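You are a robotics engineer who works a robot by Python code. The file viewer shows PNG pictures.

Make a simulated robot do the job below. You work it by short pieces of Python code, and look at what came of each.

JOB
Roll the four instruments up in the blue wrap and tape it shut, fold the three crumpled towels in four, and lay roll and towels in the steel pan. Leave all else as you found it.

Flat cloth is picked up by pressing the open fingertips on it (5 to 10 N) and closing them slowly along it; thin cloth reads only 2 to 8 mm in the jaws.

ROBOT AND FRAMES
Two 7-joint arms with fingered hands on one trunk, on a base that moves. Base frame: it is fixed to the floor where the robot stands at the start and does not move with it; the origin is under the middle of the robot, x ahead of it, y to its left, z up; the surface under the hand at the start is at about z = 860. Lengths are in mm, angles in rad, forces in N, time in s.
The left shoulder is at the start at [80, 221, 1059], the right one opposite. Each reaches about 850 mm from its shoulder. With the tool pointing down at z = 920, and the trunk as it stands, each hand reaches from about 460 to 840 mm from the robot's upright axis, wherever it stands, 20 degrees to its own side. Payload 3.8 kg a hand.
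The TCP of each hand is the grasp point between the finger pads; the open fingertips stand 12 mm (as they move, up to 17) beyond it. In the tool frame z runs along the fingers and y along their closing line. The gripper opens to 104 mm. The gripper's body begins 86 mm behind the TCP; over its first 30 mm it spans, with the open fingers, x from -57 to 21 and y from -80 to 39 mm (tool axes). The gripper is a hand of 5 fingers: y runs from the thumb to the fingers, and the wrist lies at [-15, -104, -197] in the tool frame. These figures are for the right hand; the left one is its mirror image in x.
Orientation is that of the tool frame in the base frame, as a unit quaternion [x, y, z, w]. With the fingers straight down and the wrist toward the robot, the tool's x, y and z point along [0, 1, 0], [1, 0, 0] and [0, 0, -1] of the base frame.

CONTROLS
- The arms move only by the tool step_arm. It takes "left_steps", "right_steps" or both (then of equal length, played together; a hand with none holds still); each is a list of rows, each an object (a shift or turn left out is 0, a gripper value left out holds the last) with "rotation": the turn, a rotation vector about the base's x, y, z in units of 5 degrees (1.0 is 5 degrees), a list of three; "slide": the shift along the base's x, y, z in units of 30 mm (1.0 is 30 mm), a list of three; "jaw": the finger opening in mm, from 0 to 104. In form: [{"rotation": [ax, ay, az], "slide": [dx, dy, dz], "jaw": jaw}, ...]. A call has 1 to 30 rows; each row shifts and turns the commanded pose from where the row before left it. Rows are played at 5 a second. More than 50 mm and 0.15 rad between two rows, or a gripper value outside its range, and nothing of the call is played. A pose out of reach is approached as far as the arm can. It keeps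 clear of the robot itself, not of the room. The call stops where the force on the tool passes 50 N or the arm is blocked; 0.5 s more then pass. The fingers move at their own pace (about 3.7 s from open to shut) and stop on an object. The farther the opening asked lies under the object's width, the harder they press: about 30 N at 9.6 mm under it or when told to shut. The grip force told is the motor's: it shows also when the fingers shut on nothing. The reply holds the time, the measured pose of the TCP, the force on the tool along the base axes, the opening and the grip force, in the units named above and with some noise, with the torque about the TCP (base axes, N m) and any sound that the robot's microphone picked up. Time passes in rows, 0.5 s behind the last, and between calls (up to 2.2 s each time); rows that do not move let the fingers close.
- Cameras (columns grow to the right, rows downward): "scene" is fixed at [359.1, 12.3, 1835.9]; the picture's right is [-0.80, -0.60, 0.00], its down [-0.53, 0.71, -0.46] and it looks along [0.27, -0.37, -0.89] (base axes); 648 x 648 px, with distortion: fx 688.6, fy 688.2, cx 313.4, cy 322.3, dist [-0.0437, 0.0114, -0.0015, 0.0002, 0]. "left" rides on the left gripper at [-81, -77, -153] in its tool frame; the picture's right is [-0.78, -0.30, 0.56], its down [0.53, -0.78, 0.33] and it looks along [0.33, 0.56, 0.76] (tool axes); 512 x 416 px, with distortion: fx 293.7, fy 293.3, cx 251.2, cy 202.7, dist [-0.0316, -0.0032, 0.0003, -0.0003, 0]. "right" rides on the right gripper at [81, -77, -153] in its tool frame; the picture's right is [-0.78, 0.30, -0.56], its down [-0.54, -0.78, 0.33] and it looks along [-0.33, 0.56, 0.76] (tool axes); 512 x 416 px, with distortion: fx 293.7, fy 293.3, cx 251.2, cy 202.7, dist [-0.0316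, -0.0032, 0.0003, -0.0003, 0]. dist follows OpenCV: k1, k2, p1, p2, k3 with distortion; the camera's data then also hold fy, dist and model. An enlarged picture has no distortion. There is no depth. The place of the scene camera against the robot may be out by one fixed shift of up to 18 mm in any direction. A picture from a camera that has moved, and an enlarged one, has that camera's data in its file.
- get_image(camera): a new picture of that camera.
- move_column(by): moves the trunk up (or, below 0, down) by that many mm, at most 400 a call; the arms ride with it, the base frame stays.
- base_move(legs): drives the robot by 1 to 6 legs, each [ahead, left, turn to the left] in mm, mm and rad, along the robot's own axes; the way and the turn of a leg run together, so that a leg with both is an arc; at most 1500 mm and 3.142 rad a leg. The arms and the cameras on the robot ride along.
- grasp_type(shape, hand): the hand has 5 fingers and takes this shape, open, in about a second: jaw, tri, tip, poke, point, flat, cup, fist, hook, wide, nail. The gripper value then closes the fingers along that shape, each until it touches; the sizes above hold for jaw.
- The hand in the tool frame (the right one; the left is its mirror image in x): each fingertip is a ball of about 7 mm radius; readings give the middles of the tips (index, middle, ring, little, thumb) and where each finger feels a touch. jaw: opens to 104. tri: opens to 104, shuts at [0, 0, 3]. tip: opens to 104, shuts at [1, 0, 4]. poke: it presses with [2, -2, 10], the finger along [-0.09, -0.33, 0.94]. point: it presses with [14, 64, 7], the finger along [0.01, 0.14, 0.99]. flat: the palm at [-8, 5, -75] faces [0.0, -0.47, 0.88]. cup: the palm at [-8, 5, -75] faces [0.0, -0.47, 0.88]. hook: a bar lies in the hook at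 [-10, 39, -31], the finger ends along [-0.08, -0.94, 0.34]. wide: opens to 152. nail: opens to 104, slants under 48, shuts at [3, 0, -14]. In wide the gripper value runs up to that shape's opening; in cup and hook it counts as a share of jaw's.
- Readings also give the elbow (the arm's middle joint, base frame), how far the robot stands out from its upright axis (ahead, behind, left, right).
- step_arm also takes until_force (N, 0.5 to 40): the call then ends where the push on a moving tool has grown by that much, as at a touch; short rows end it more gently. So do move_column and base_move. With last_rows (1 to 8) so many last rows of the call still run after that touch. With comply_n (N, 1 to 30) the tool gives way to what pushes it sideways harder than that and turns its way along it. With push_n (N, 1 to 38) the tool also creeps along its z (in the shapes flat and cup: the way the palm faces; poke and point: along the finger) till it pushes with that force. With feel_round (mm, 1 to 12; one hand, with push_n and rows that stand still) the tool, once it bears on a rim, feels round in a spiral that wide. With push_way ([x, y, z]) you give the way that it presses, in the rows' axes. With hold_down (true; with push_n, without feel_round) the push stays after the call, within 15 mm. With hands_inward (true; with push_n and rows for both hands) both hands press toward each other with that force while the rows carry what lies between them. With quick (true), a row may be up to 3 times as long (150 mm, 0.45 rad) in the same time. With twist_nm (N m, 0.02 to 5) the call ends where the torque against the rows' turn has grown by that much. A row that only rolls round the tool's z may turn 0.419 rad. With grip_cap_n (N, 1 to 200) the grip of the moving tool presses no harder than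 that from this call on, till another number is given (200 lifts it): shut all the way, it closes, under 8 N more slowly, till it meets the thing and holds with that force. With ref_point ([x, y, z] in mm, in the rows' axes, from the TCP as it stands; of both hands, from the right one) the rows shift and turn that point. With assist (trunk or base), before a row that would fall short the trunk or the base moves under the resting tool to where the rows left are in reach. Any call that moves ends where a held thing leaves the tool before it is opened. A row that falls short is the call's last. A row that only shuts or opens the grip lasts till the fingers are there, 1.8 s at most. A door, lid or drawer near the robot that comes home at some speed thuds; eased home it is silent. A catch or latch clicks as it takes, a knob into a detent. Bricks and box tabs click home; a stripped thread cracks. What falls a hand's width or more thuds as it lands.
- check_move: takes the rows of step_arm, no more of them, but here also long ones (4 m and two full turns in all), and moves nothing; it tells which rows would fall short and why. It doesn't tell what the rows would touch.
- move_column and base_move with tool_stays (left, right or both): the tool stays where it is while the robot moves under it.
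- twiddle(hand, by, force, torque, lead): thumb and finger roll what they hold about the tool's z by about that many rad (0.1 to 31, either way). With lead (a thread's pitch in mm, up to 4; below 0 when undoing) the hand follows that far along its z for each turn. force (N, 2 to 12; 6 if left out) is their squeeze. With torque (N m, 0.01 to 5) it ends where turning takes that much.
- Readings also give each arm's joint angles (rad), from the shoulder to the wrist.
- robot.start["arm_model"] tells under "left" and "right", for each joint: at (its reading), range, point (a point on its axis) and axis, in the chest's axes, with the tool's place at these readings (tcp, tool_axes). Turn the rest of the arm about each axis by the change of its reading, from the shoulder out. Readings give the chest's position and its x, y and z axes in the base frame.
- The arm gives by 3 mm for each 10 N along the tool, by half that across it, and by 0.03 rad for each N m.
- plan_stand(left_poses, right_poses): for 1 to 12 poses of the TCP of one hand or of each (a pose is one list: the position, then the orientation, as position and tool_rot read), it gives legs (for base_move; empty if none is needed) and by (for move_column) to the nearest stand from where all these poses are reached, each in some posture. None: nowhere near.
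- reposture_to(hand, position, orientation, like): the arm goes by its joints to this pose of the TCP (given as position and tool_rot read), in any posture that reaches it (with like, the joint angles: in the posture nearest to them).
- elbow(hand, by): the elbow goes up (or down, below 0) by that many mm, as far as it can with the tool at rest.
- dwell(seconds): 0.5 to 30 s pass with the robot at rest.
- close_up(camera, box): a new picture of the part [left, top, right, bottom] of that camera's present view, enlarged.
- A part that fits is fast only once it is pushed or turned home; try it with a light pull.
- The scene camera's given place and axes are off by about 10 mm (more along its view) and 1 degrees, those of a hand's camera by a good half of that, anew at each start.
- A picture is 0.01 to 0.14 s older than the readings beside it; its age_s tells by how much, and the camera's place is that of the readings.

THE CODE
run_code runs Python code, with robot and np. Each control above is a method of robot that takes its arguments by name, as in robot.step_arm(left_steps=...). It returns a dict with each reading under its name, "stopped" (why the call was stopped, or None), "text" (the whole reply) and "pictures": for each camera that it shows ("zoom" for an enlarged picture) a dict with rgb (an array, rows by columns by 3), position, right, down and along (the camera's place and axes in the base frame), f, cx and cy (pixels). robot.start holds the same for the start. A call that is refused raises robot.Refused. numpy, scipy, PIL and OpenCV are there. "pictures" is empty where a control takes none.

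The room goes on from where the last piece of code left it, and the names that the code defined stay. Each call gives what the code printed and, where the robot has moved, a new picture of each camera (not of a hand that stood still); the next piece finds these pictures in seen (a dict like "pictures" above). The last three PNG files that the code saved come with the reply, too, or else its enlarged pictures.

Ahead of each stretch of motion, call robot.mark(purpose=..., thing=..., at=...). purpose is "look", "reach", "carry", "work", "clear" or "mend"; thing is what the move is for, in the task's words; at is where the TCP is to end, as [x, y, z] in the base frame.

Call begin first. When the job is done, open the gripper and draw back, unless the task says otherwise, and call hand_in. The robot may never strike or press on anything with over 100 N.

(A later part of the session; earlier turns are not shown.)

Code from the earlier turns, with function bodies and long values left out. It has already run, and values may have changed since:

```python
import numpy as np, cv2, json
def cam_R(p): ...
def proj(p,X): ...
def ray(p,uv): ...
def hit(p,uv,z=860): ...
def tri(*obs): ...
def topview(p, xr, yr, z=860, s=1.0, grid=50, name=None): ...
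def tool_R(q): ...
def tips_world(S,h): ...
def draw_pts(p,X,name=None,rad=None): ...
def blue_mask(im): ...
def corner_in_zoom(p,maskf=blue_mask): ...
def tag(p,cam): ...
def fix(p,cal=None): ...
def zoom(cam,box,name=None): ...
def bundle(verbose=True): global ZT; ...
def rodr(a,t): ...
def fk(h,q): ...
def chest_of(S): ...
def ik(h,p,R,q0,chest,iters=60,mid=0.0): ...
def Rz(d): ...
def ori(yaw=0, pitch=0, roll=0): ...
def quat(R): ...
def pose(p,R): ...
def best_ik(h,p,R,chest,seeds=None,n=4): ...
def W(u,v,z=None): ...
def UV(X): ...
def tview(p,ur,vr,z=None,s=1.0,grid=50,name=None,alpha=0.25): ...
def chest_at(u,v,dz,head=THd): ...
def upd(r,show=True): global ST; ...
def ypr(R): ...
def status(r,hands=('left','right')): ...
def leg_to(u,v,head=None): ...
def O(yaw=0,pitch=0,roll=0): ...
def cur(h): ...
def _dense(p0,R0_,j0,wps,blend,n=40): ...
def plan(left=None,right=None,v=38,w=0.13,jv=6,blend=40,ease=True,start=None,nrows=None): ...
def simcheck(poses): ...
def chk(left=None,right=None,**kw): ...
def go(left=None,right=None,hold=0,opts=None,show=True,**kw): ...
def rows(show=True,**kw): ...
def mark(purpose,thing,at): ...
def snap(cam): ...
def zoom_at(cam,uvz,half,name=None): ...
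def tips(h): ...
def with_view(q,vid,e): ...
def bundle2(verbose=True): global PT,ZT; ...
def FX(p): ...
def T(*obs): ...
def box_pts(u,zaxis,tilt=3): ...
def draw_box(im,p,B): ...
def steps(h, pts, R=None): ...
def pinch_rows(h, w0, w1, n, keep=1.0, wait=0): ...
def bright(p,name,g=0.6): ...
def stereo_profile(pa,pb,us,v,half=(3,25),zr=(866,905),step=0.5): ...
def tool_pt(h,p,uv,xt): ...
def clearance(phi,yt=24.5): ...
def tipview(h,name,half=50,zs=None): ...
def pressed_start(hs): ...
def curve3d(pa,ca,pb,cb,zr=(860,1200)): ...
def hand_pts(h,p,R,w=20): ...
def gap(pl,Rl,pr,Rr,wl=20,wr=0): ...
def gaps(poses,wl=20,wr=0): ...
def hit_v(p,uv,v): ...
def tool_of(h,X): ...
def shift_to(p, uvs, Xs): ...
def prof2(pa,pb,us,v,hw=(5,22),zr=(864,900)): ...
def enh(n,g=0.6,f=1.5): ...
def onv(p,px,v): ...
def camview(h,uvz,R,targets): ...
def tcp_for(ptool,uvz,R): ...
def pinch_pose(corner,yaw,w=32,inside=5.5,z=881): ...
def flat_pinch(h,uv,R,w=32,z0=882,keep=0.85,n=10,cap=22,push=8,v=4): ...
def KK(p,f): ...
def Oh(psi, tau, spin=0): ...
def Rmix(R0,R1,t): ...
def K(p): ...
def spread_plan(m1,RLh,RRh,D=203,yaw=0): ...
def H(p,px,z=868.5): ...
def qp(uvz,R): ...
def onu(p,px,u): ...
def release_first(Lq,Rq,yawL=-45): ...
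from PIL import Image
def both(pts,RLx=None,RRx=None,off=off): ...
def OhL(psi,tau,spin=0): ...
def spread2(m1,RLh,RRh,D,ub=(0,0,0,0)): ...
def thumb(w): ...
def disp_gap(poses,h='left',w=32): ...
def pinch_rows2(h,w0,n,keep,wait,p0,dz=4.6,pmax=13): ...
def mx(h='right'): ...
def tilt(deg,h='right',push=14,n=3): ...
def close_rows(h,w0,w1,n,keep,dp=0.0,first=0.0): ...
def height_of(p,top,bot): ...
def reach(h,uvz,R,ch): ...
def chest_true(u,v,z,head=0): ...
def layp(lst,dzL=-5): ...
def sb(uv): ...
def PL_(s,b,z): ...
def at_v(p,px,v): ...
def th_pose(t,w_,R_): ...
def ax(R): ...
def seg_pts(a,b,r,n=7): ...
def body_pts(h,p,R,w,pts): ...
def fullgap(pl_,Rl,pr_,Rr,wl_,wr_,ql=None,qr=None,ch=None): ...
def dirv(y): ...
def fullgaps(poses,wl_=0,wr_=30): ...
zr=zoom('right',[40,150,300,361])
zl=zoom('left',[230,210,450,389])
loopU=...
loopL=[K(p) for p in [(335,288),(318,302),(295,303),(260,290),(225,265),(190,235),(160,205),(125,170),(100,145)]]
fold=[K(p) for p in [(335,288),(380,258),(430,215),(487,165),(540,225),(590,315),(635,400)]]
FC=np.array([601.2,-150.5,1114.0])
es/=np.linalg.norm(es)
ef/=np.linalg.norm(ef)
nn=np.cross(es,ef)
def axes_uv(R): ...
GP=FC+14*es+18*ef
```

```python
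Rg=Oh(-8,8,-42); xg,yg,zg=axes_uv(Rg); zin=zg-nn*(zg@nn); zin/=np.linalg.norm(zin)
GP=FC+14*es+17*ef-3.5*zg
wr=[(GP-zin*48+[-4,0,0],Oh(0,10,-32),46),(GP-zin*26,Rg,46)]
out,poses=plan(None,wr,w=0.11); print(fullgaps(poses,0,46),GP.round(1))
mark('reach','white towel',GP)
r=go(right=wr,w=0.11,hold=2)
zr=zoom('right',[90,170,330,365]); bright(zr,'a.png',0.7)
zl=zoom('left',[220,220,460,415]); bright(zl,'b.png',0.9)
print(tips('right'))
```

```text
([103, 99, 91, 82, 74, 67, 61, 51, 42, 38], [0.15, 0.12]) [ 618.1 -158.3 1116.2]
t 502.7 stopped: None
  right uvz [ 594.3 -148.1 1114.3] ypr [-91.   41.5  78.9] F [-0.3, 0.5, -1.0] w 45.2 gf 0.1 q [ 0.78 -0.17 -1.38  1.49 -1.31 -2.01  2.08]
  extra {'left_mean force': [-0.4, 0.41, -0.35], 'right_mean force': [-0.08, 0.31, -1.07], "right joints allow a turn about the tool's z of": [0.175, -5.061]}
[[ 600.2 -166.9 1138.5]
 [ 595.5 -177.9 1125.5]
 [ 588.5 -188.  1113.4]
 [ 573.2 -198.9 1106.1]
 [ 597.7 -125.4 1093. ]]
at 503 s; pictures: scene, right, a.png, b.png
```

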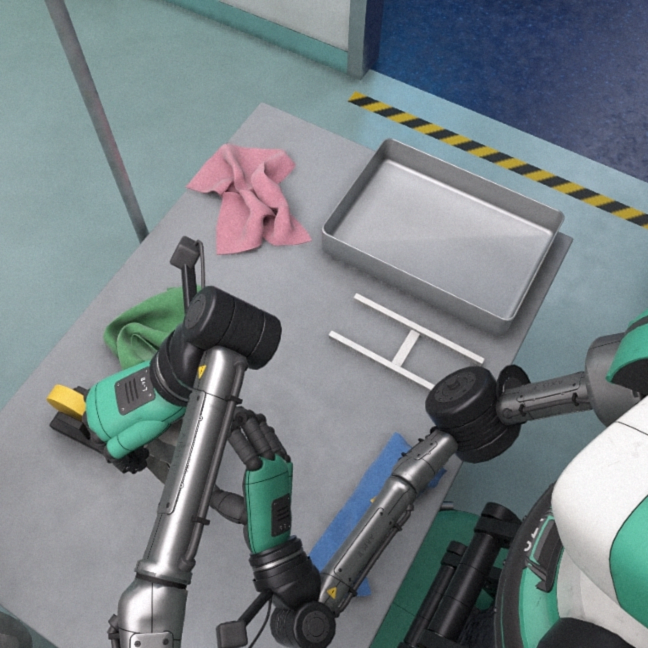

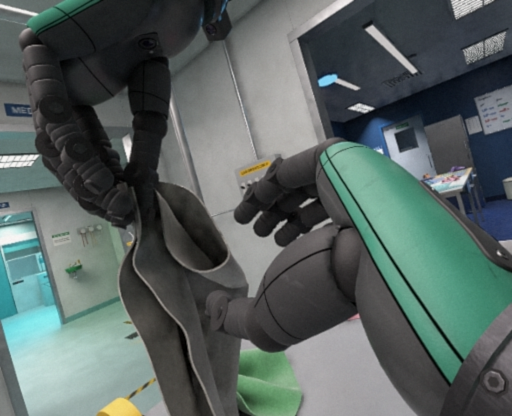

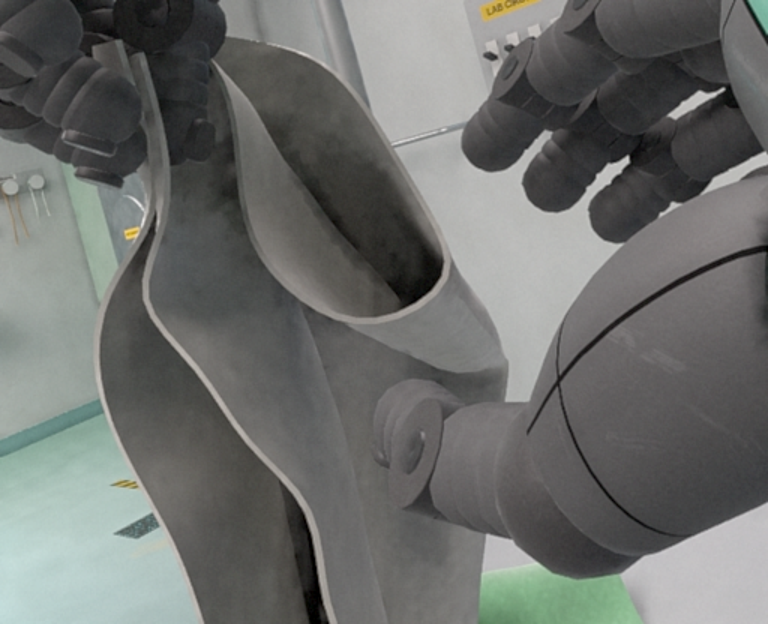

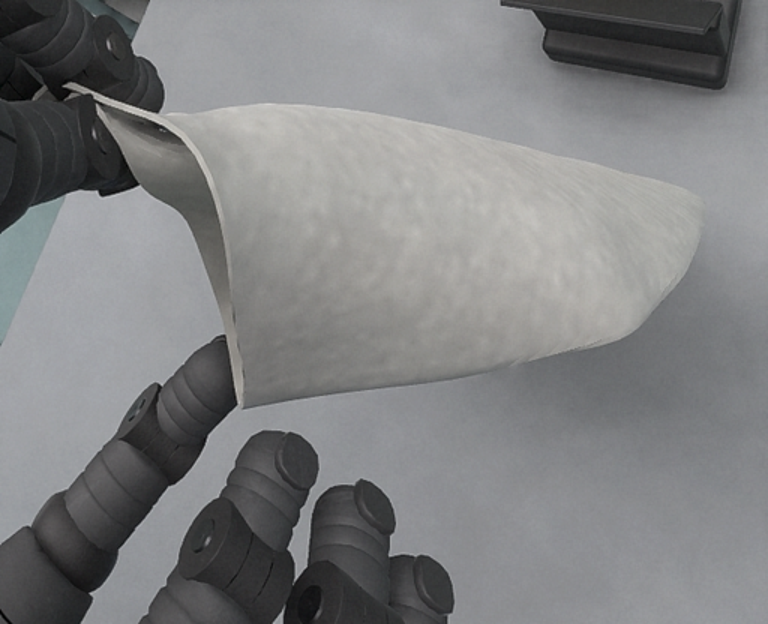

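```python
def overlay(p,name,items,g=0.8):
    im=(255*(p['rgb']/255.)**g).astype(np.uint8); im=cv2.resize(im,None,fx=1.5,fy=1.5,interpolation=cv2.INTER_CUBIC)
    for X,col in items:
        X=np.atleast_2d(np.array(X,float))
        for x in X:
            q=proj(fix(p),W(*x))*1.5; cv2.circle(im,(int(q[0]),int(q[1])),4,col,-1)
    Image.fromarray(im).save(name)
def tips_at(h,uvz,R,w_):
    m=1 if h=='right' else -1
    P=np.array([(6*m,w_/2+7,3.5),(-11*m,w_/2+7,4),(-27*m,w_/2+8,0),(0,-w_/2-7.5,2.7)])
    return UV(W(*uvz)+P@R.T)
items=[(tips('right'),(255,0,0)),(tips_at('right',GP,Rg,45),(0,255,0)),(tips_at('right',GP,Rg,-14),(0,0,255)),(FC,(255,255,0))]
overlay(zr,'a.png',items); overlay(zl,'b.png',items)
loop=[K(p) for p in [(300,50),(345,85),(390,150),(430,220),(447,255),(440,290),(405,313),(360,322),(320,312),(280,280),(250,230),(238,150)]]
print(curve3d(zl,[K(p) for p in [(165,120),(205,175),(225,235),(233,310),(240,370),(244,406)]],zr,loop[:7],(1040,1200)))
print(curve3d(zl,[K(p) for p in [(140,185),(185,220),(210,280),(228,355),(240,402)]],zr,loop[5:],(1040,1200)))
```

```text
[[ 649.7 -147.6 1180.    44.5]
 [ 644.  -155.  1173.    10.7]
 [ 635.9 -158.5 1165.     0.2]
 [ 623.2 -157.2 1149.5    0.4]
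 [ 611.  -153.7 1130.5    0.4]
 [ 602.8 -151.7 1118.5    5.3]]
[[ 636.  -129.  1153.     7. ]
 [ 632.1 -127.5 1129.5    0.6]
 [ 621.4 -130.9 1115.     0.9]
 [ 608.5 -140.2 1111.     0.7]
 [ 601.6 -147.7 1112.5    8.9]]
at 503 s; pictures: a.png, b.png
```

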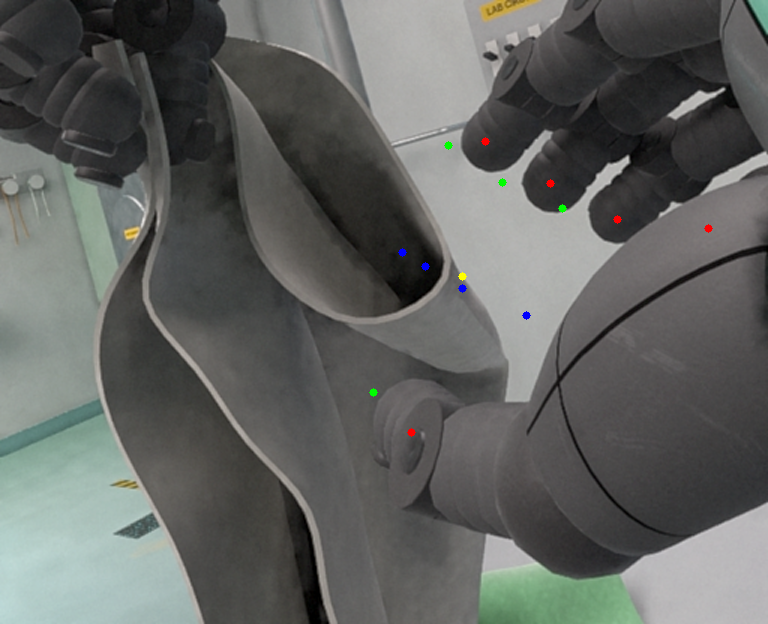

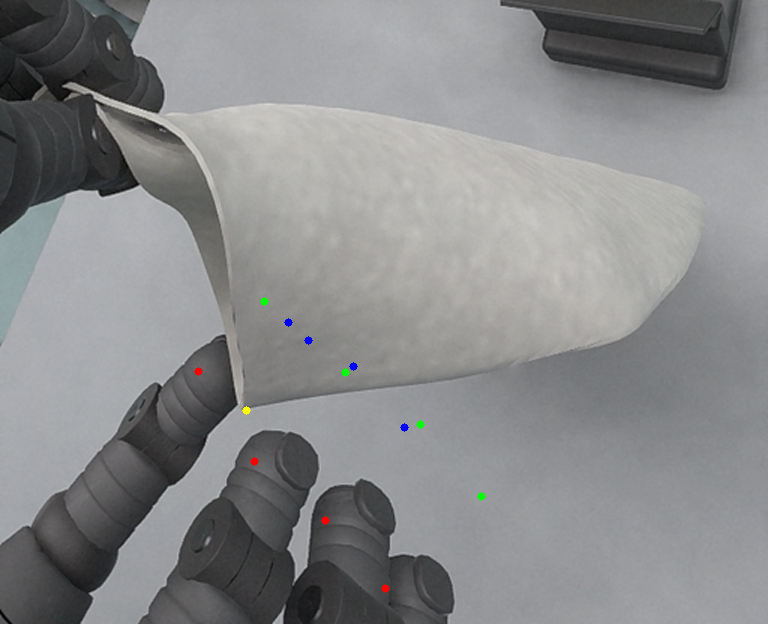

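```python
GP2=GP+3*es-2*ef-3*yg
p0=UV(cur('right')[0])
pts=[(p0+(GP2-p0)*t,None) for t in [0.25,0.6,0.9,1.0]]+[(GP2,w_) for w_ in [36,28,20,12,4,0,None,None,None,None]]
r=rows(right_steps=steps('right',pts),grip_cap_n=22)
zr=zoom('right',[90,170,330,365]); bright(zr,'a.png',0.7)
zl=zoom('left',[220,220,460,415]); bright(zl,'b.png',0.9)
print(tips('right'),tips('left'),np.linalg.norm(cur('left')[0]-cur('right')[0]))
```

```text
t 506.9 stopped: None
  right uvz [ 618.4 -154.5 1116.7] ypr [-91.   41.5  78.9] F [-0.2, 0.2, -1.0] w 6.2 gf 22.0 q [ 0.84 -0.15 -1.37  1.46 -1.23 -2.    2.12]
  extra {'left_mean force': [-0.37, 0.35, -0.31], 'right_mean force': [-0.2, 0.23, -1.11], "right joints allow a turn about the tool's z of": [0.349, -5.236]}
[[ 623.8 -161.9 1129.9]
 [ 618.7 -168.2 1113.3]
 [ 612.9 -176.2 1100.8]
 [ 598.2 -185.7 1093. ]
 [ 618.6 -153.  1119.1]] [[ 654.9 -121.8 1157.7]
 [ 637.7 -107.3 1156.3]
 [ 624.5 -101.1 1160.8]
 [ 613.5  -90.4 1174.1]
 [ 640.6 -122.4 1157.9]] 63.06417366460921
at 507 s; pictures: scene, right, a.png, b.png
```

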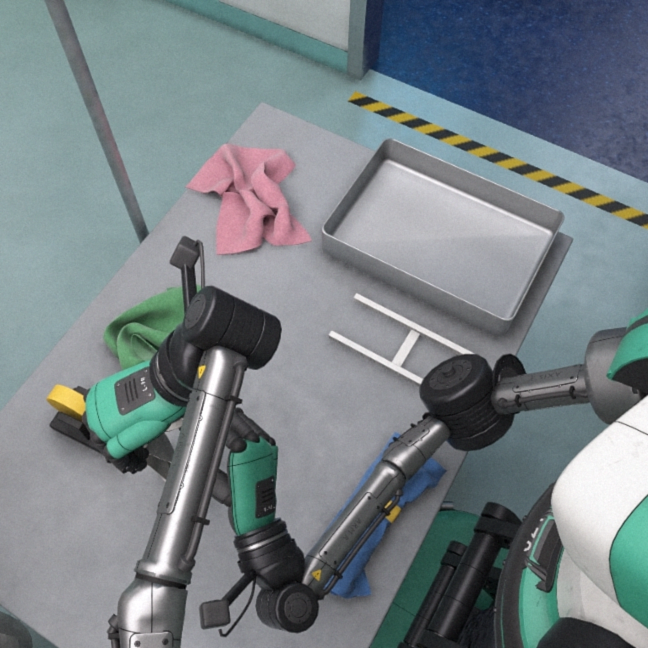

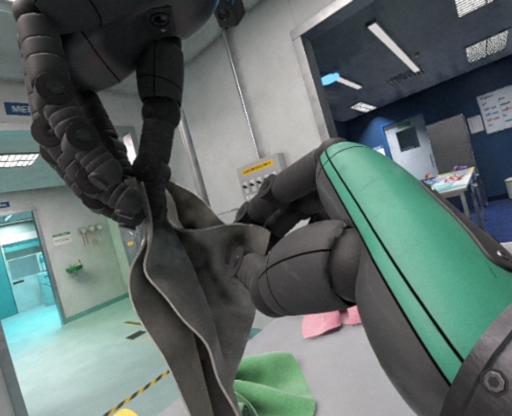

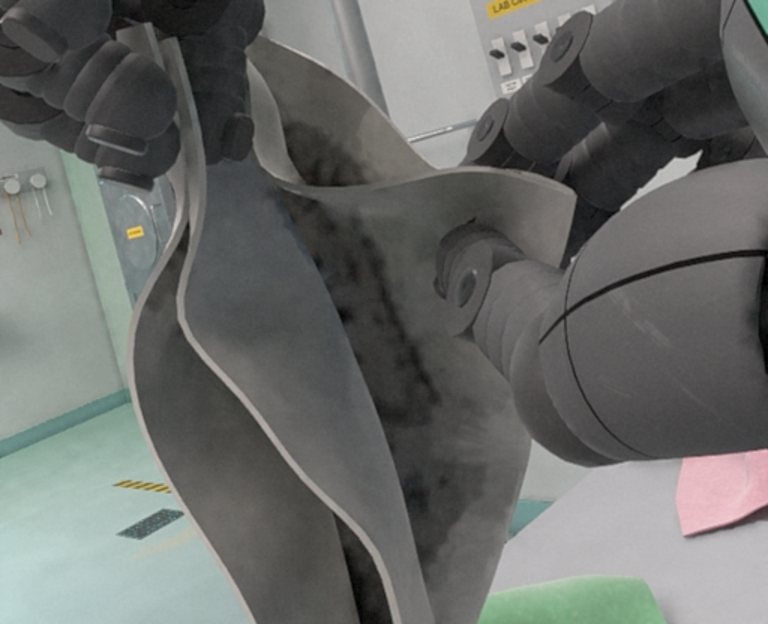

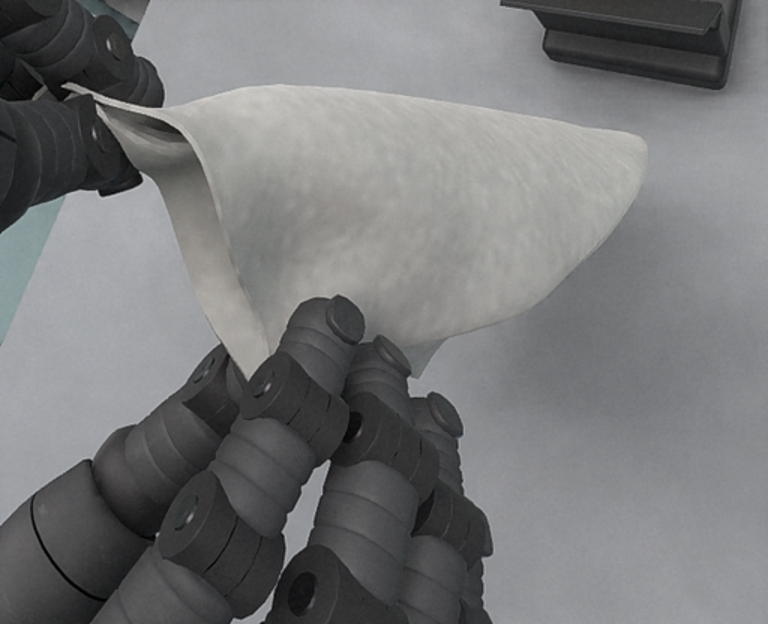

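```python
RL2,RR2=O(-32,4,-12),O(32,4,12)
print('final gap',gap(W(500,42,950),RL2,W(500,-42,950),RR2,0,4), [ (yw,pt,ro,round(gap(W(500,42+0,950)+O(-yw,pt,-ro)[:,1]*9,O(-yw,pt,-ro),W(500,-42,950)+O(yw,pt,ro)[:,1]*9,O(yw,pt,ro),18,18))) for yw,pt,ro in [(30,-5,12),(30,0,12),(28,-5,15),(25,-5,18),(33,-5,12)]])
def two(lst):
    A=[(np.array(m,float)+np.array(d,float)/2,Rl,None) for m,d,Rl,Rr in lst]; B=[(np.array(m,float)-np.array(d,float)/2,Rr,None) for m,d,Rl,Rr in lst]; return A,B
wl,wr=two([((628,-115,1143),(24,45,43),O(25,5,-5),Oh(22,15,-15)),
           ((618,-60,1143),(16,58,36),O(-2,5,-10),Oh(55,32,5)),
           ((605,20,1141),(6,72,18),O(-22,5,-12),Rmix(Oh(70,45,15),RR2,0.5)),
           ((595,96,1138),(0,80,0),RL2,RR2)])
out,poses=plan(wl,wr,w=0.12); print(fullgaps(poses,0,4)); chk(wl,wr,w=0.12)
print(np.linalg.norm(poses['left'][0]-poses['right'][0],axis=1).round(0))
```

```text
final gap 28.61492492181882 [(30, -5, 12, 4), (30, 0, 12, 15), (28, -5, 15, 15), (25, -5, 18, 24), (33, -5, 12, 8)]
([32, 33, 35, 36, 38, 40, 41, 42, 38, 39, 20, 4, 2, 2, 3, 6, 10, 14, 18, 21, 25, 30, 32, 27, 25], [0.15, 0.16])
 sim left err 0.0 margin 0.12 q [ 1.53  1.5  -1.22  1.7   2.02 -1.21 -0.32] elbow [ 208.  280. 1239.]
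 sim right err 0.0 margin 0.14 q [ 1.61 -0.22 -1.27  1.19  1.02 -1.22  0.91] elbow [ 439. -360. 1235.]
 rows 24
every row is in reach
left fingertips at the last pose, as now bent (base frame): [[582.0, 176.0, 1135.0], [591.0, 195.0, 1129.0], [594.0, 210.0, 1131.0], [603.0, 225.0, 1140.0], [577.0, 190.0, 1133.0]]
right fingertips at the last pose, as now bent (base frame): [[596.0, 121.0, 1137.0], [601.0, 104.0, 1134.0], [609.0, 90.0, 1132.0], [620.0, 77.0, 1142.0], [587.0, 109.0, 1140.0]]
[63. 63. 64. 65. 65. 66. 66. 67. 68. 68. 69. 69. 69. 70. 71. 71. 72. 73. 74. 75. 76. 77. 78. 79. 80.]
at 507 s; pictures: scene
```

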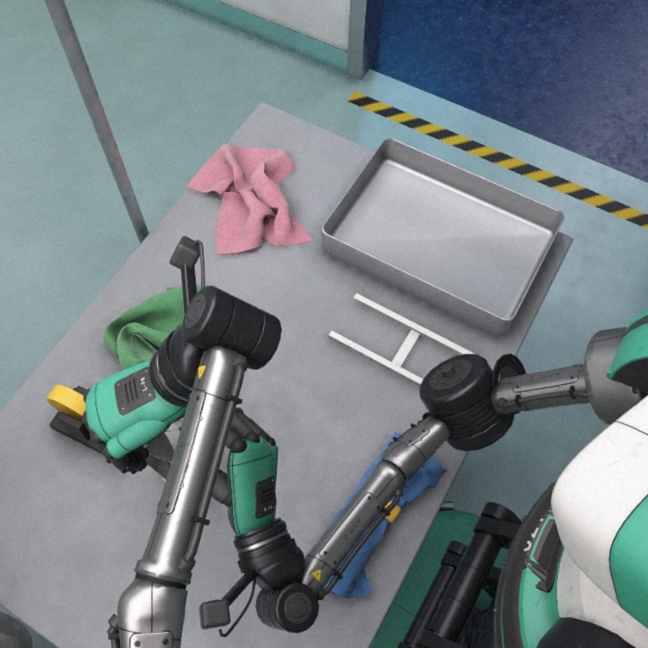

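```python
wl,wr=two([((628,-115,1143),(24,45,43),O(15,3,-8),Oh(18,10,-18)),
           ((618,-60,1143),(16,56,40),O(-20,0,-14),Oh(52,18,3)),
           ((605,20,1141),(8,70,24),O(-30,2,-14),Rmix(Oh(72,32,12),RR2,0.35)),
           ((595,96,1138),(0,80,0),RL2,RR2)])
out,poses=plan(wl,wr,w=0.12); print(fullgaps(poses,0,4)); chk(wl,wr,w=0.12)
```

```text
([32, 33, 35, 37, 39, 41, 43, 44, 43, 43, 42, 42, 42, 41, 41, 41, 41, 41, 41, 40, 40, 40, 36, 31, 27, 25], [0.15, 0.16])
 sim left err 0.0 margin 0.13 q [ 1.45  1.5  -1.14  1.7   2.01 -1.21 -0.32] elbow [ 208.  280. 1237.]
 sim right err 0.0 margin 0.13 q [ 1.61 -0.22 -1.27  1.19  1.03 -1.22  0.91] elbow [ 439. -360. 1236.]
 rows 25
every row is in reach
left fingertips at the last pose, as now bent (base frame): [[582.0, 176.0, 1134.0], [591.0, 195.0, 1129.0], [594.0, 210.0, 1130.0], [603.0, 225.0, 1140.0], [578.0, 190.0, 1133.0]]
right fingertips at the last pose, as now bent (base frame): [[596.0, 120.0, 1137.0], [601.0, 104.0, 1134.0], [609.0, 90.0, 1132.0], [621.0, 77.0, 1142.0], [587.0, 108.0, 1140.0]]
at 507 s; pictures: scene
```

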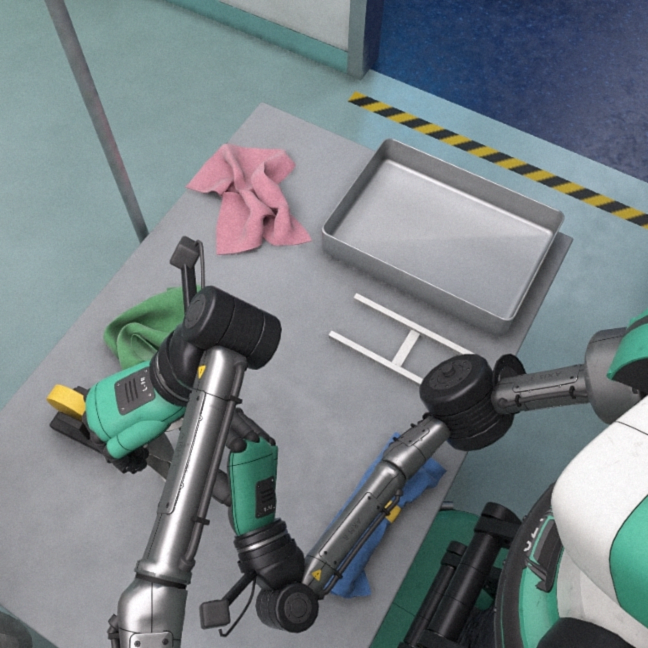

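```python
mark('work','white towel',wl[-1][0])
r=go(left=wl,right=wr,w=0.105,hold=3)
ps=zoom_at('scene',(580,90,1000),220); bright(ps,'a.png',0.8)
pr=snap('right'); bright(pr,'b.png',0.8)
pl=snap('left'); bright(pl,'c.png',0.8)
```

```text
t 514.1 stopped: None
  left uvz [ 595.1  136.5 1138.1] ypr [-32.3   4.1 -11.9] F [0.3, -0.6, -0.3] w 0.0 gf 21.8 q [ 1.64  1.5  -1.35  1.7   2.03 -1.19 -0.34]
  right uvz [ 595.1   56.5 1138.2] ypr [32.3  4.1 12.4] F [-0.4, 0.3, -0.1] w 4.7 gf 21.8 q [ 1.71 -0.19 -1.4   1.19  1.16 -1.12  0.96]
  extra {'left_mean force': [0.37, -0.42, -0.54], 'right_mean force': [-0.25, 0.08, -0.16], "left joints allow a turn about the tool's z of": [1.396, -3.142], "right joints allow a turn about the tool's z of": [0.524, -1.222]}
at 514 s; pictures: scene, right, left, a.png, b.png, c.png
```

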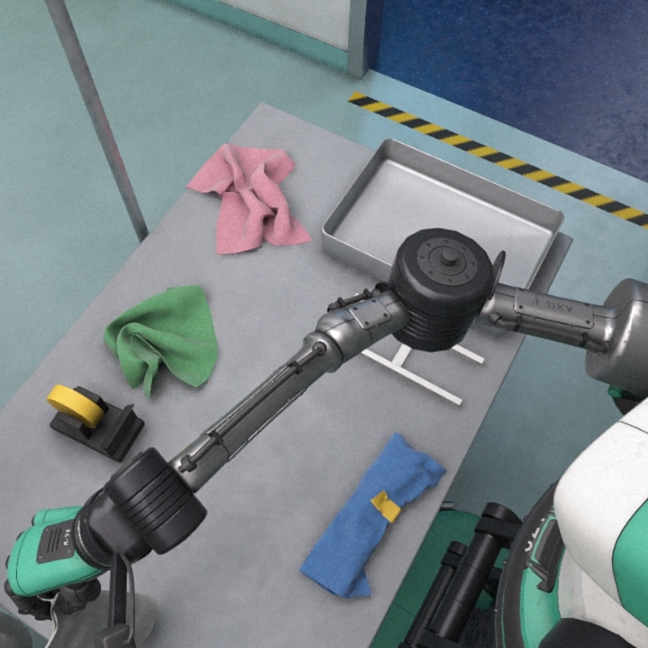

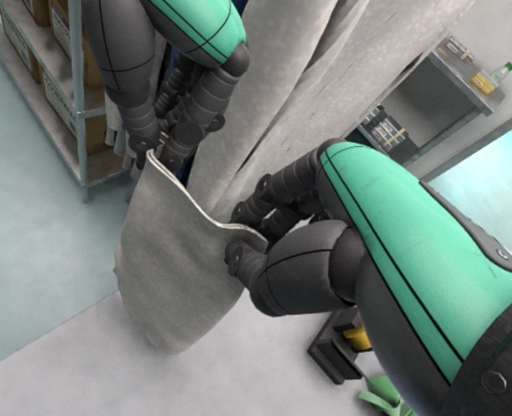

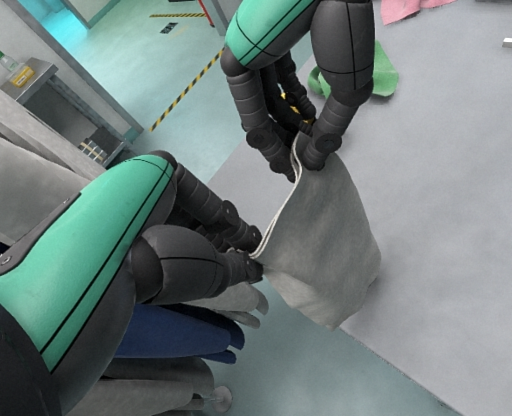

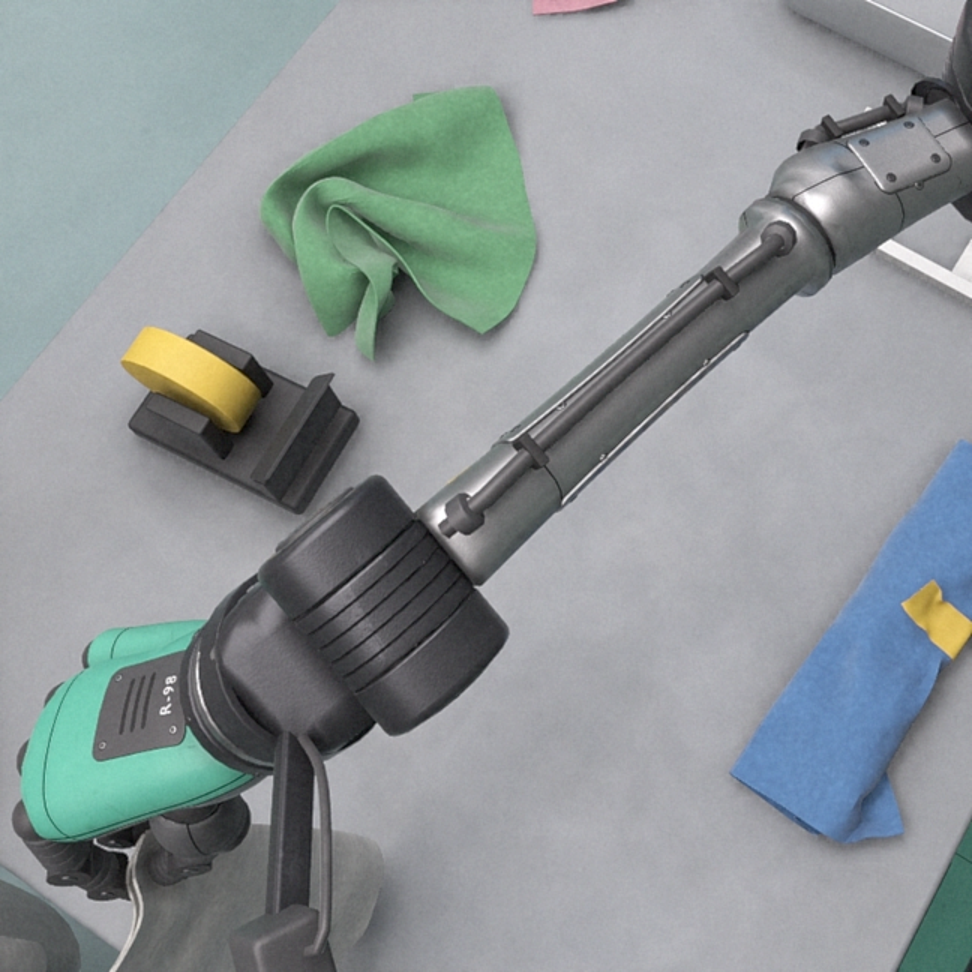

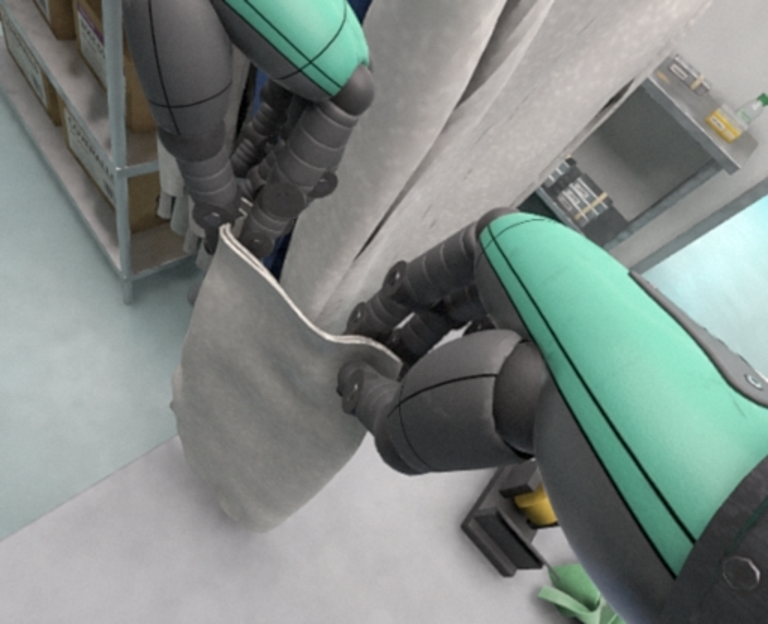

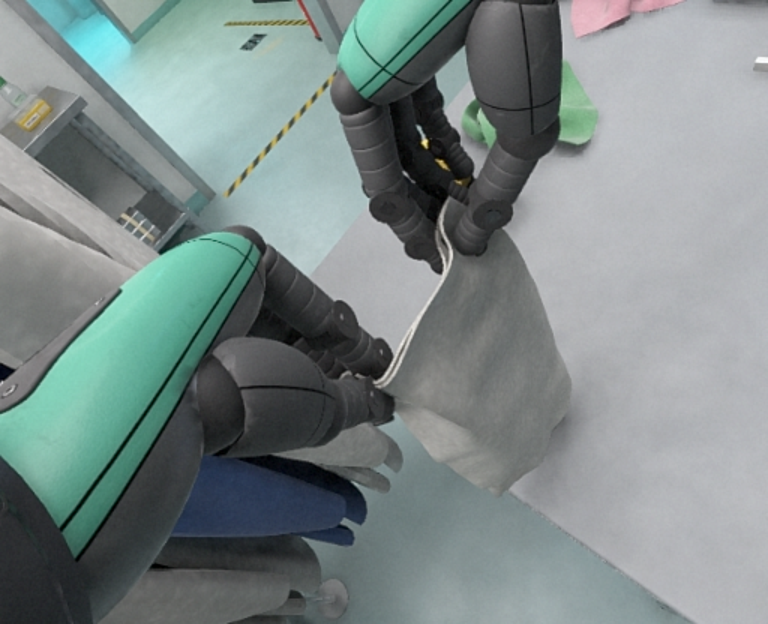

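```python
zr=zoom('right',[70,140,350,367]); bright(zr,'a.png',0.9)
zl=zoom('left',[190,120,460,340]); bright(zl,'b.png',0.9)
zs=zoom('scene',[20,540,180,648]); bright(zs,'c.png',0.9)
```

```text
at 514 s; pictures: a.png, b.png, c.png
```

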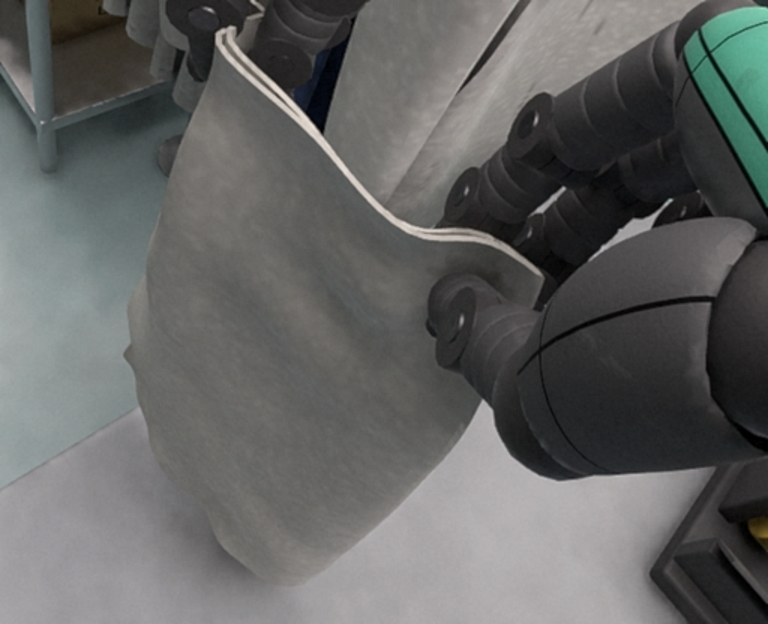

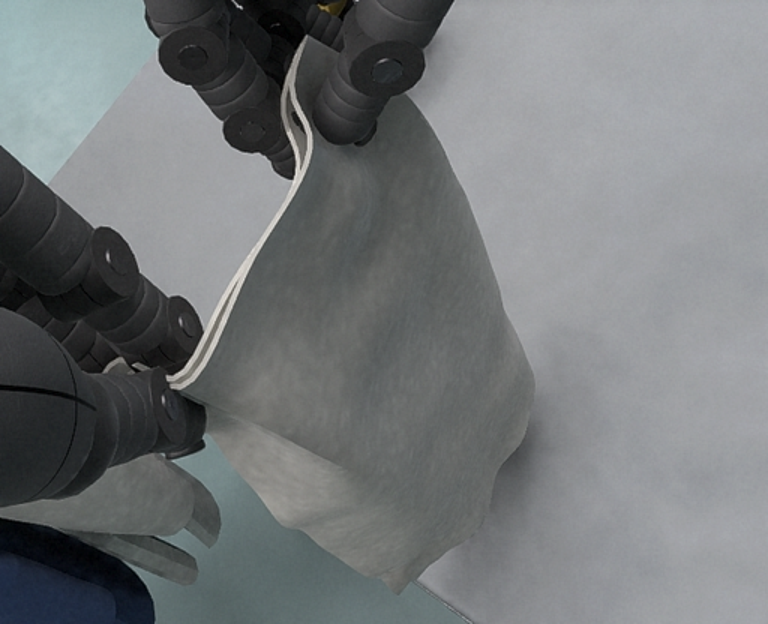

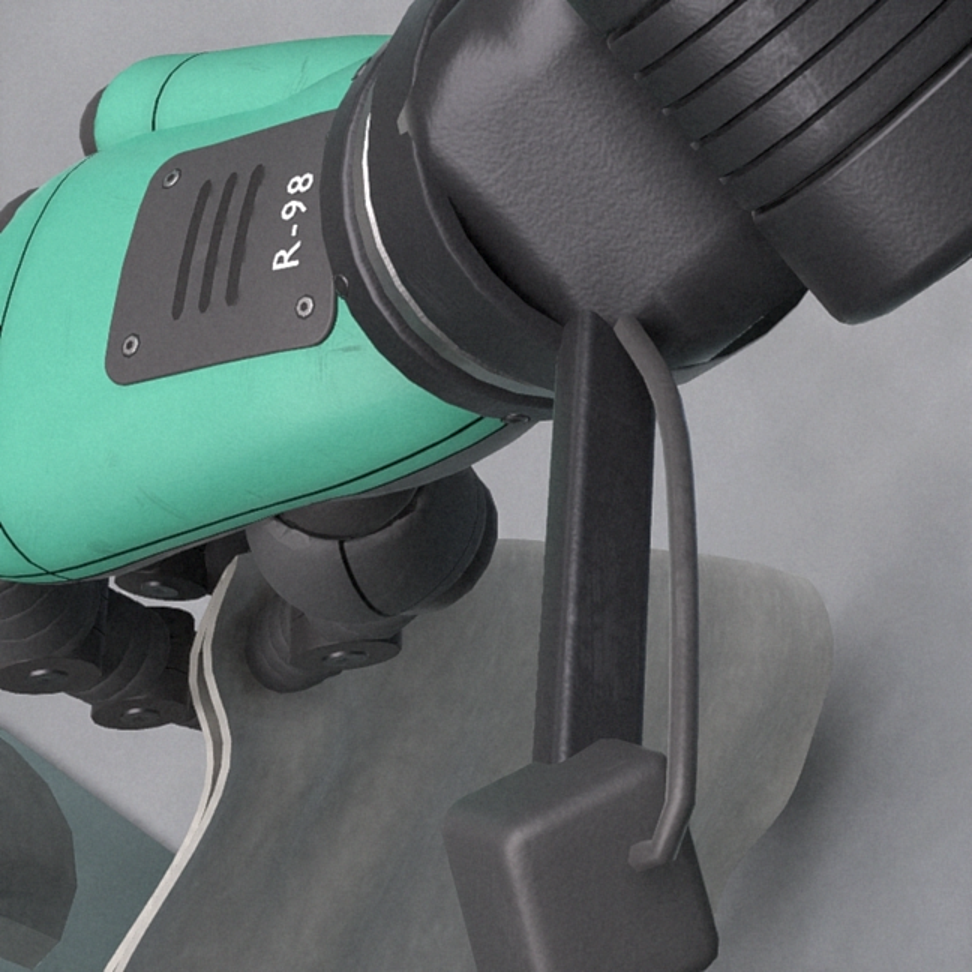

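```python
print('BL',T((zr,K((124,354))),(zl,K((398,594)))))
print('mid',T((zr,K((213,533))),(zl,K((525,432)))), T((zr,K((213,533))),(zl,K((490,510)))))
print('BR',T((zr,K((290,584))),(zl,K((534,385)))))
for z_ in [880,895]:
    print(z_,[H(zl,K(p),z_) for p in [(398,594),(480,527),(497,475),(525,432),(534,385),(505,310)]])
    print(z_,[H(zr,K(p),z_) for p in [(124,354),(160,465),(213,533),(250,570),(290,584),(330,565)]])
print('table edge',H(zl,K((420,582)),866.5),H(zl,K((470,620)),866.5),H(zr,K((5,487)),866.5),H(zr,K((135,408)),866.5))
top=[K(p) for p in [(222,42),(260,82),(310,132),(370,200),(405,230),(450,238),(490,243),(540,275)]]
print(curve3d(zl,[K(p) for p in [(190,375),(225,315),(265,240),(300,180),(308,130),(297,85),(306,40)]],zr,top,(1100,1200)))
```

```text
BL (array([572.4, 142.3, 929.2]), array([5.4, 5.4]))
mid (array([564.4,  57.4, 935.8]), array([4.3, 4.3])) (array([599.4,  64.9, 721.3]), array([5.7, 5.7]))
BR (array([589.6,  18.2, 866. ]), array([1.5, 1.5]))
880 [array([588.9, 143.7]), array([574.5,  96. ]), array([580.3,  70.6]), array([580. ,  45.3]), array([588. ,  22.2]), array([619.6,  -6.7])]
880 [array([575.5, 153.9]), array([564.4,  98.3]), array([568.9,  58.5]), array([574.1,  35.1]), array([585.4,  18.9]), array([604.6,  14.1])]
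895 [array([585.6, 143.6]), array([571.7,  97.6]), array([577.2,  73.1]), array([577. ,  48.8]), array([584.6,  26.5]), array([615.1,  -1.5])]
895 [array([572.9, 150. ]), array([562.2,  96.4]), array([566.5,  58. ]), array([571.6,  35.4]), array([582.4,  19.8]), array([601. ,  15.2])]
table edge [586.5 132.8] [559.8 133.1] [509.6 128.7] [569.7 130.5]
[[ 617.3  129.4 1100.    14.2]
 [ 619.8  109.2 1100.    14.2]
 [ 622.7   83.9 1102.     0.1]
 [ 602.    76.1 1137.5    0.2]
 [ 600.1   68.8 1150.5    0.3]
 [ 616.4   54.6 1143.5    3.7]
 [ 606.9   53.7 1163.5   17. ]]
at 514 s; pictures: none, as the robot has not moved
```

```python
RL3,RR3=O(-28,-4,-15),O(28,-4,15)
def lay2(lst,D_=86,dzL=-3):
    A=[((u,v+D_/2,z+dzL),Rmix(RL2,RL3,t),None) for u,v,z,t in lst]; B=[((u,v-D_/2,z),Rmix(RR2,RR3,t),None) for u,v,z,t in lst]; return A,B
wl,wr=lay2([(588,105,1122,0),(560,105,1090,0),(508,105,1040,0),(441,104,978,0),(459,104,952,0.3),(490,103,925,0.7),(512,102,903,1)])
out,poses=plan(wl,wr,v=22); print(fullgaps(poses,0,4)); chk(wl,wr,v=22)
```

```text
([25, 27, 30, 31, 31, 31, 31, 31, 31, 31, 31, 31, 31, 32, 33, 30, 28], [0.39, 0.21])
 sim left err 0.0 margin 0.39 q [ 1.24  1.64 -1.61  1.85  2.03 -0.7  -0.52] elbow [ 165.  284. 1231.]
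 sim right err 0.0 margin 0.21 q [ 1.2  -0.19 -1.57  1.31  0.72 -1.06  1.24] elbow [ 416. -367. 1119.]
 rows 16
every row is in reach
left fingertips at the last pose, as now bent (base frame): [[497.0, 178.0, 897.0], [505.0, 198.0, 890.0], [507.0, 213.0, 892.0], [516.0, 229.0, 900.0], [494.0, 192.0, 895.0]]
right fingertips at the last pose, as now bent (base frame): [[511.0, 117.0, 900.0], [516.0, 98.0, 897.0], [522.0, 82.0, 896.0], [534.0, 69.0, 904.0], [504.0, 105.0, 905.0]]
at 514 s; pictures: scene
```

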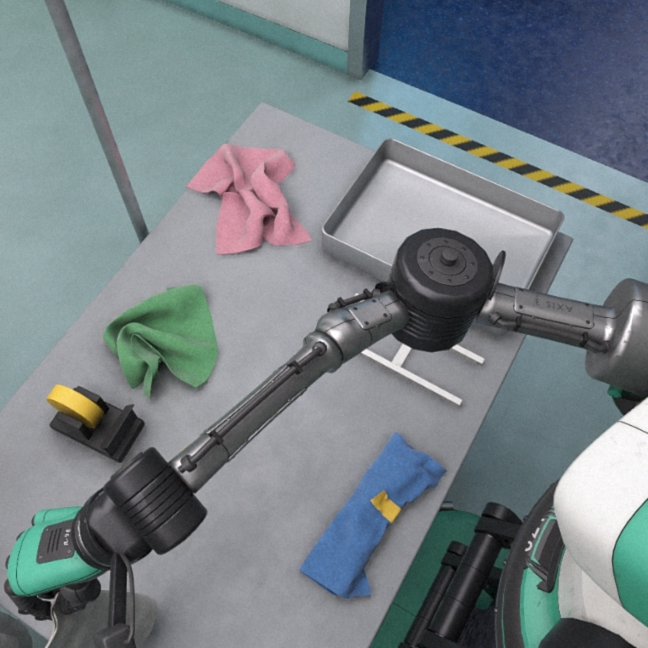

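```python
mark('work','white towel',wl[3][0])
r=go(left=wl[:4],right=wr[:4],v=20,hold=1)
ps=zoom_at('scene',(500,70,900),160); bright(ps,'a.png',0.8)
pr=snap('right'); bright(pr,'b.png',0.8)
pl=snap('left'); bright(pl,'c.png',0.8)
```

```text
t 517.6 stopped: None
  left uvz [440.7 146.2 975.1] ypr [-31.7   3.8 -12.2] F [1.1, -3.2, -0.4] w 0.0 gf 21.8 q [ 1.49  2.04 -1.72  2.15  2.11 -0.8  -0.7 ]
  right uvz [440.5  61.3 978. ] ypr [31.9  4.1 12.3] F [-1.2, 3.4, -0.1] w 4.7 gf 22.0 q [ 1.37 -0.17 -1.62  1.67  0.65 -1.24  1.46]
  extra {"left joints allow a turn about the tool's z of": [2.793, -2.967], "right joints allow a turn about the tool's z of": [0.524, -2.094]}
at 518 s; pictures: scene, right, left, a.png, b.png, c.png
```

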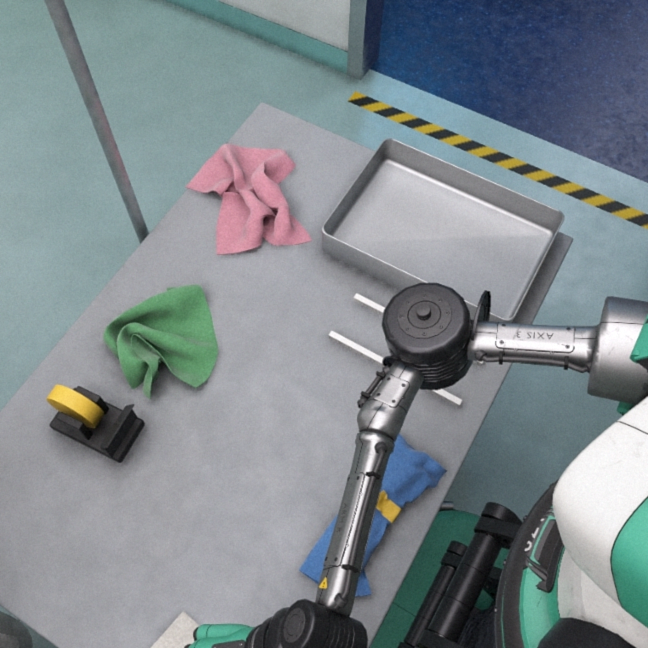

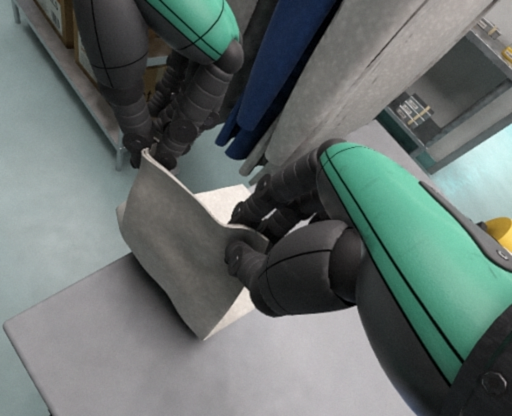

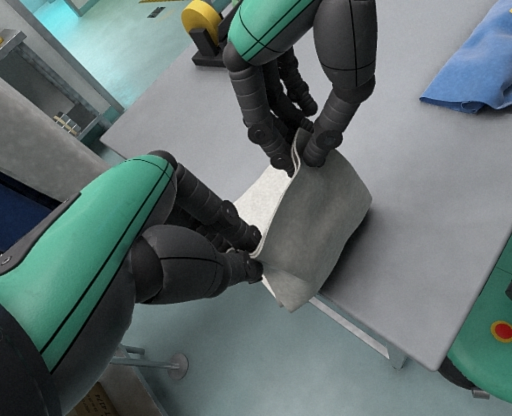

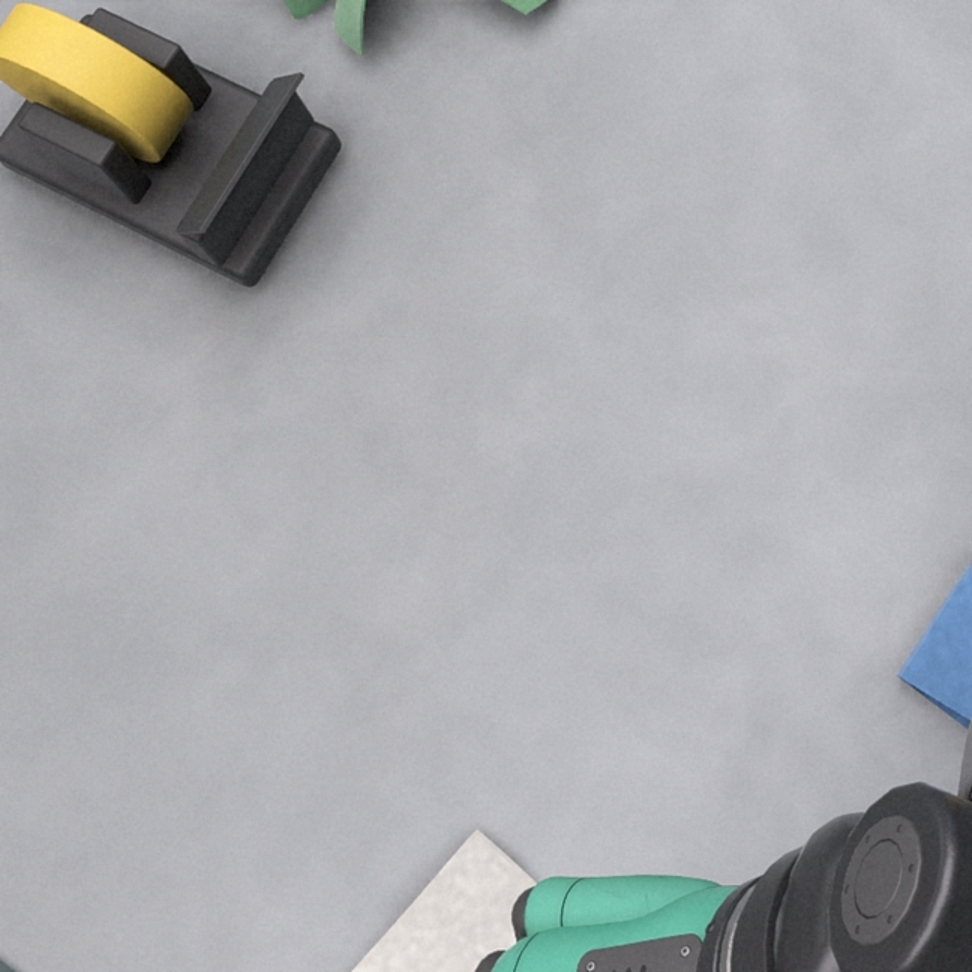

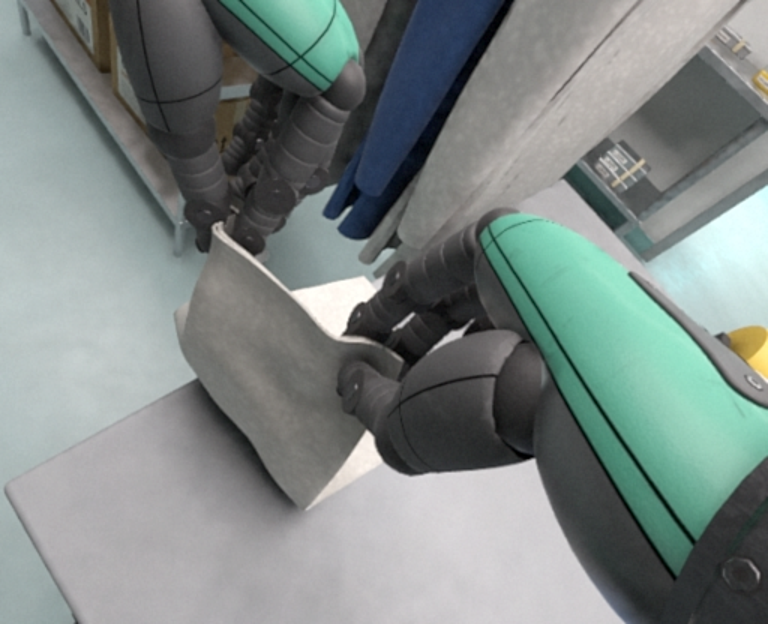

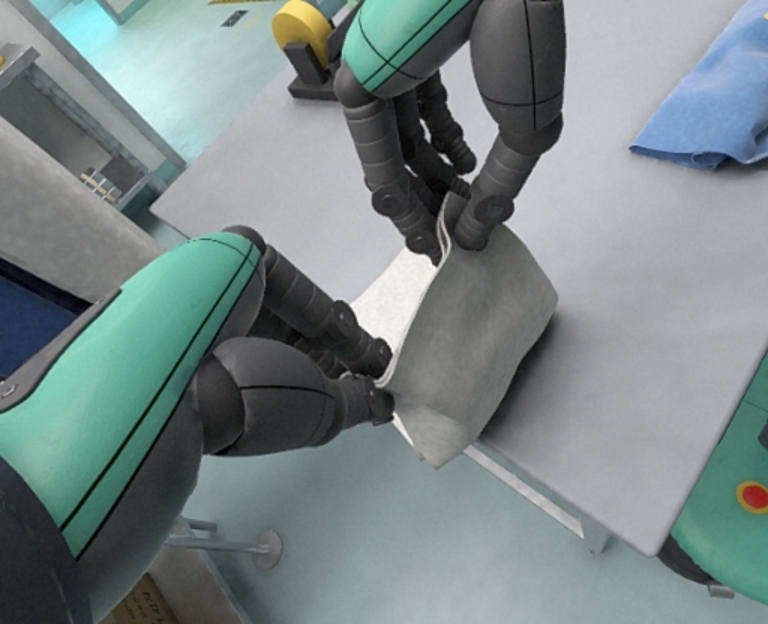

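```python
print('scene: far-right corner',H(ps,K((478,830)),870),'far edge',H(ps,K((352,970)),870),'right edge',H(ps,K((535,882)),870))
print('scene table left edge',H(ps,K((0,945)),866.5),H(ps,K((40,970)),866.5))
zr=zoom('right',[150,150,330,296]); bright(zr,'a.png',1.2)
zl=zoom('left',[200,130,400,292]); bright(zl,'b.png',1.2)
print('right cam',[H(pr,K(p),870) for p in [(362,277),(295,291),(378,295),(382,462),(308,509)]], 'table',[H(pr,K(p),866.5) for p in [(198,378),(8,485)]])
print('left cam',[H(pl,K(p),870) for p in [(350,305),(405,247),(393,415),(420,458)]], 'table',[H(pl,K(p),866.5) for p in [(480,438),(655,555)]])
```

```text
scene: far-right corner [556.3   7.3] far edge [567.3  67.6] right edge [528.4  10.6]
scene table left edge [680.9 126.8] [663.2 125.5]
right cam [array([562.9, 138.1]), array([505.3, 150.8]), array([564.8, 118.8]), array([483.9,  19.6]), array([428.6,  26.8])] table [array([417.4, 127. ]), array([317.4, 123.2])]
left cam [array([573. , 102.6]), array([565.2,  36.8]), array([482.8, 151. ]), array([450. , 161.7])] table [array([427.5, 129.9]), array([326.2, 127.9])]
at 518 s; pictures: a.png, b.png
```

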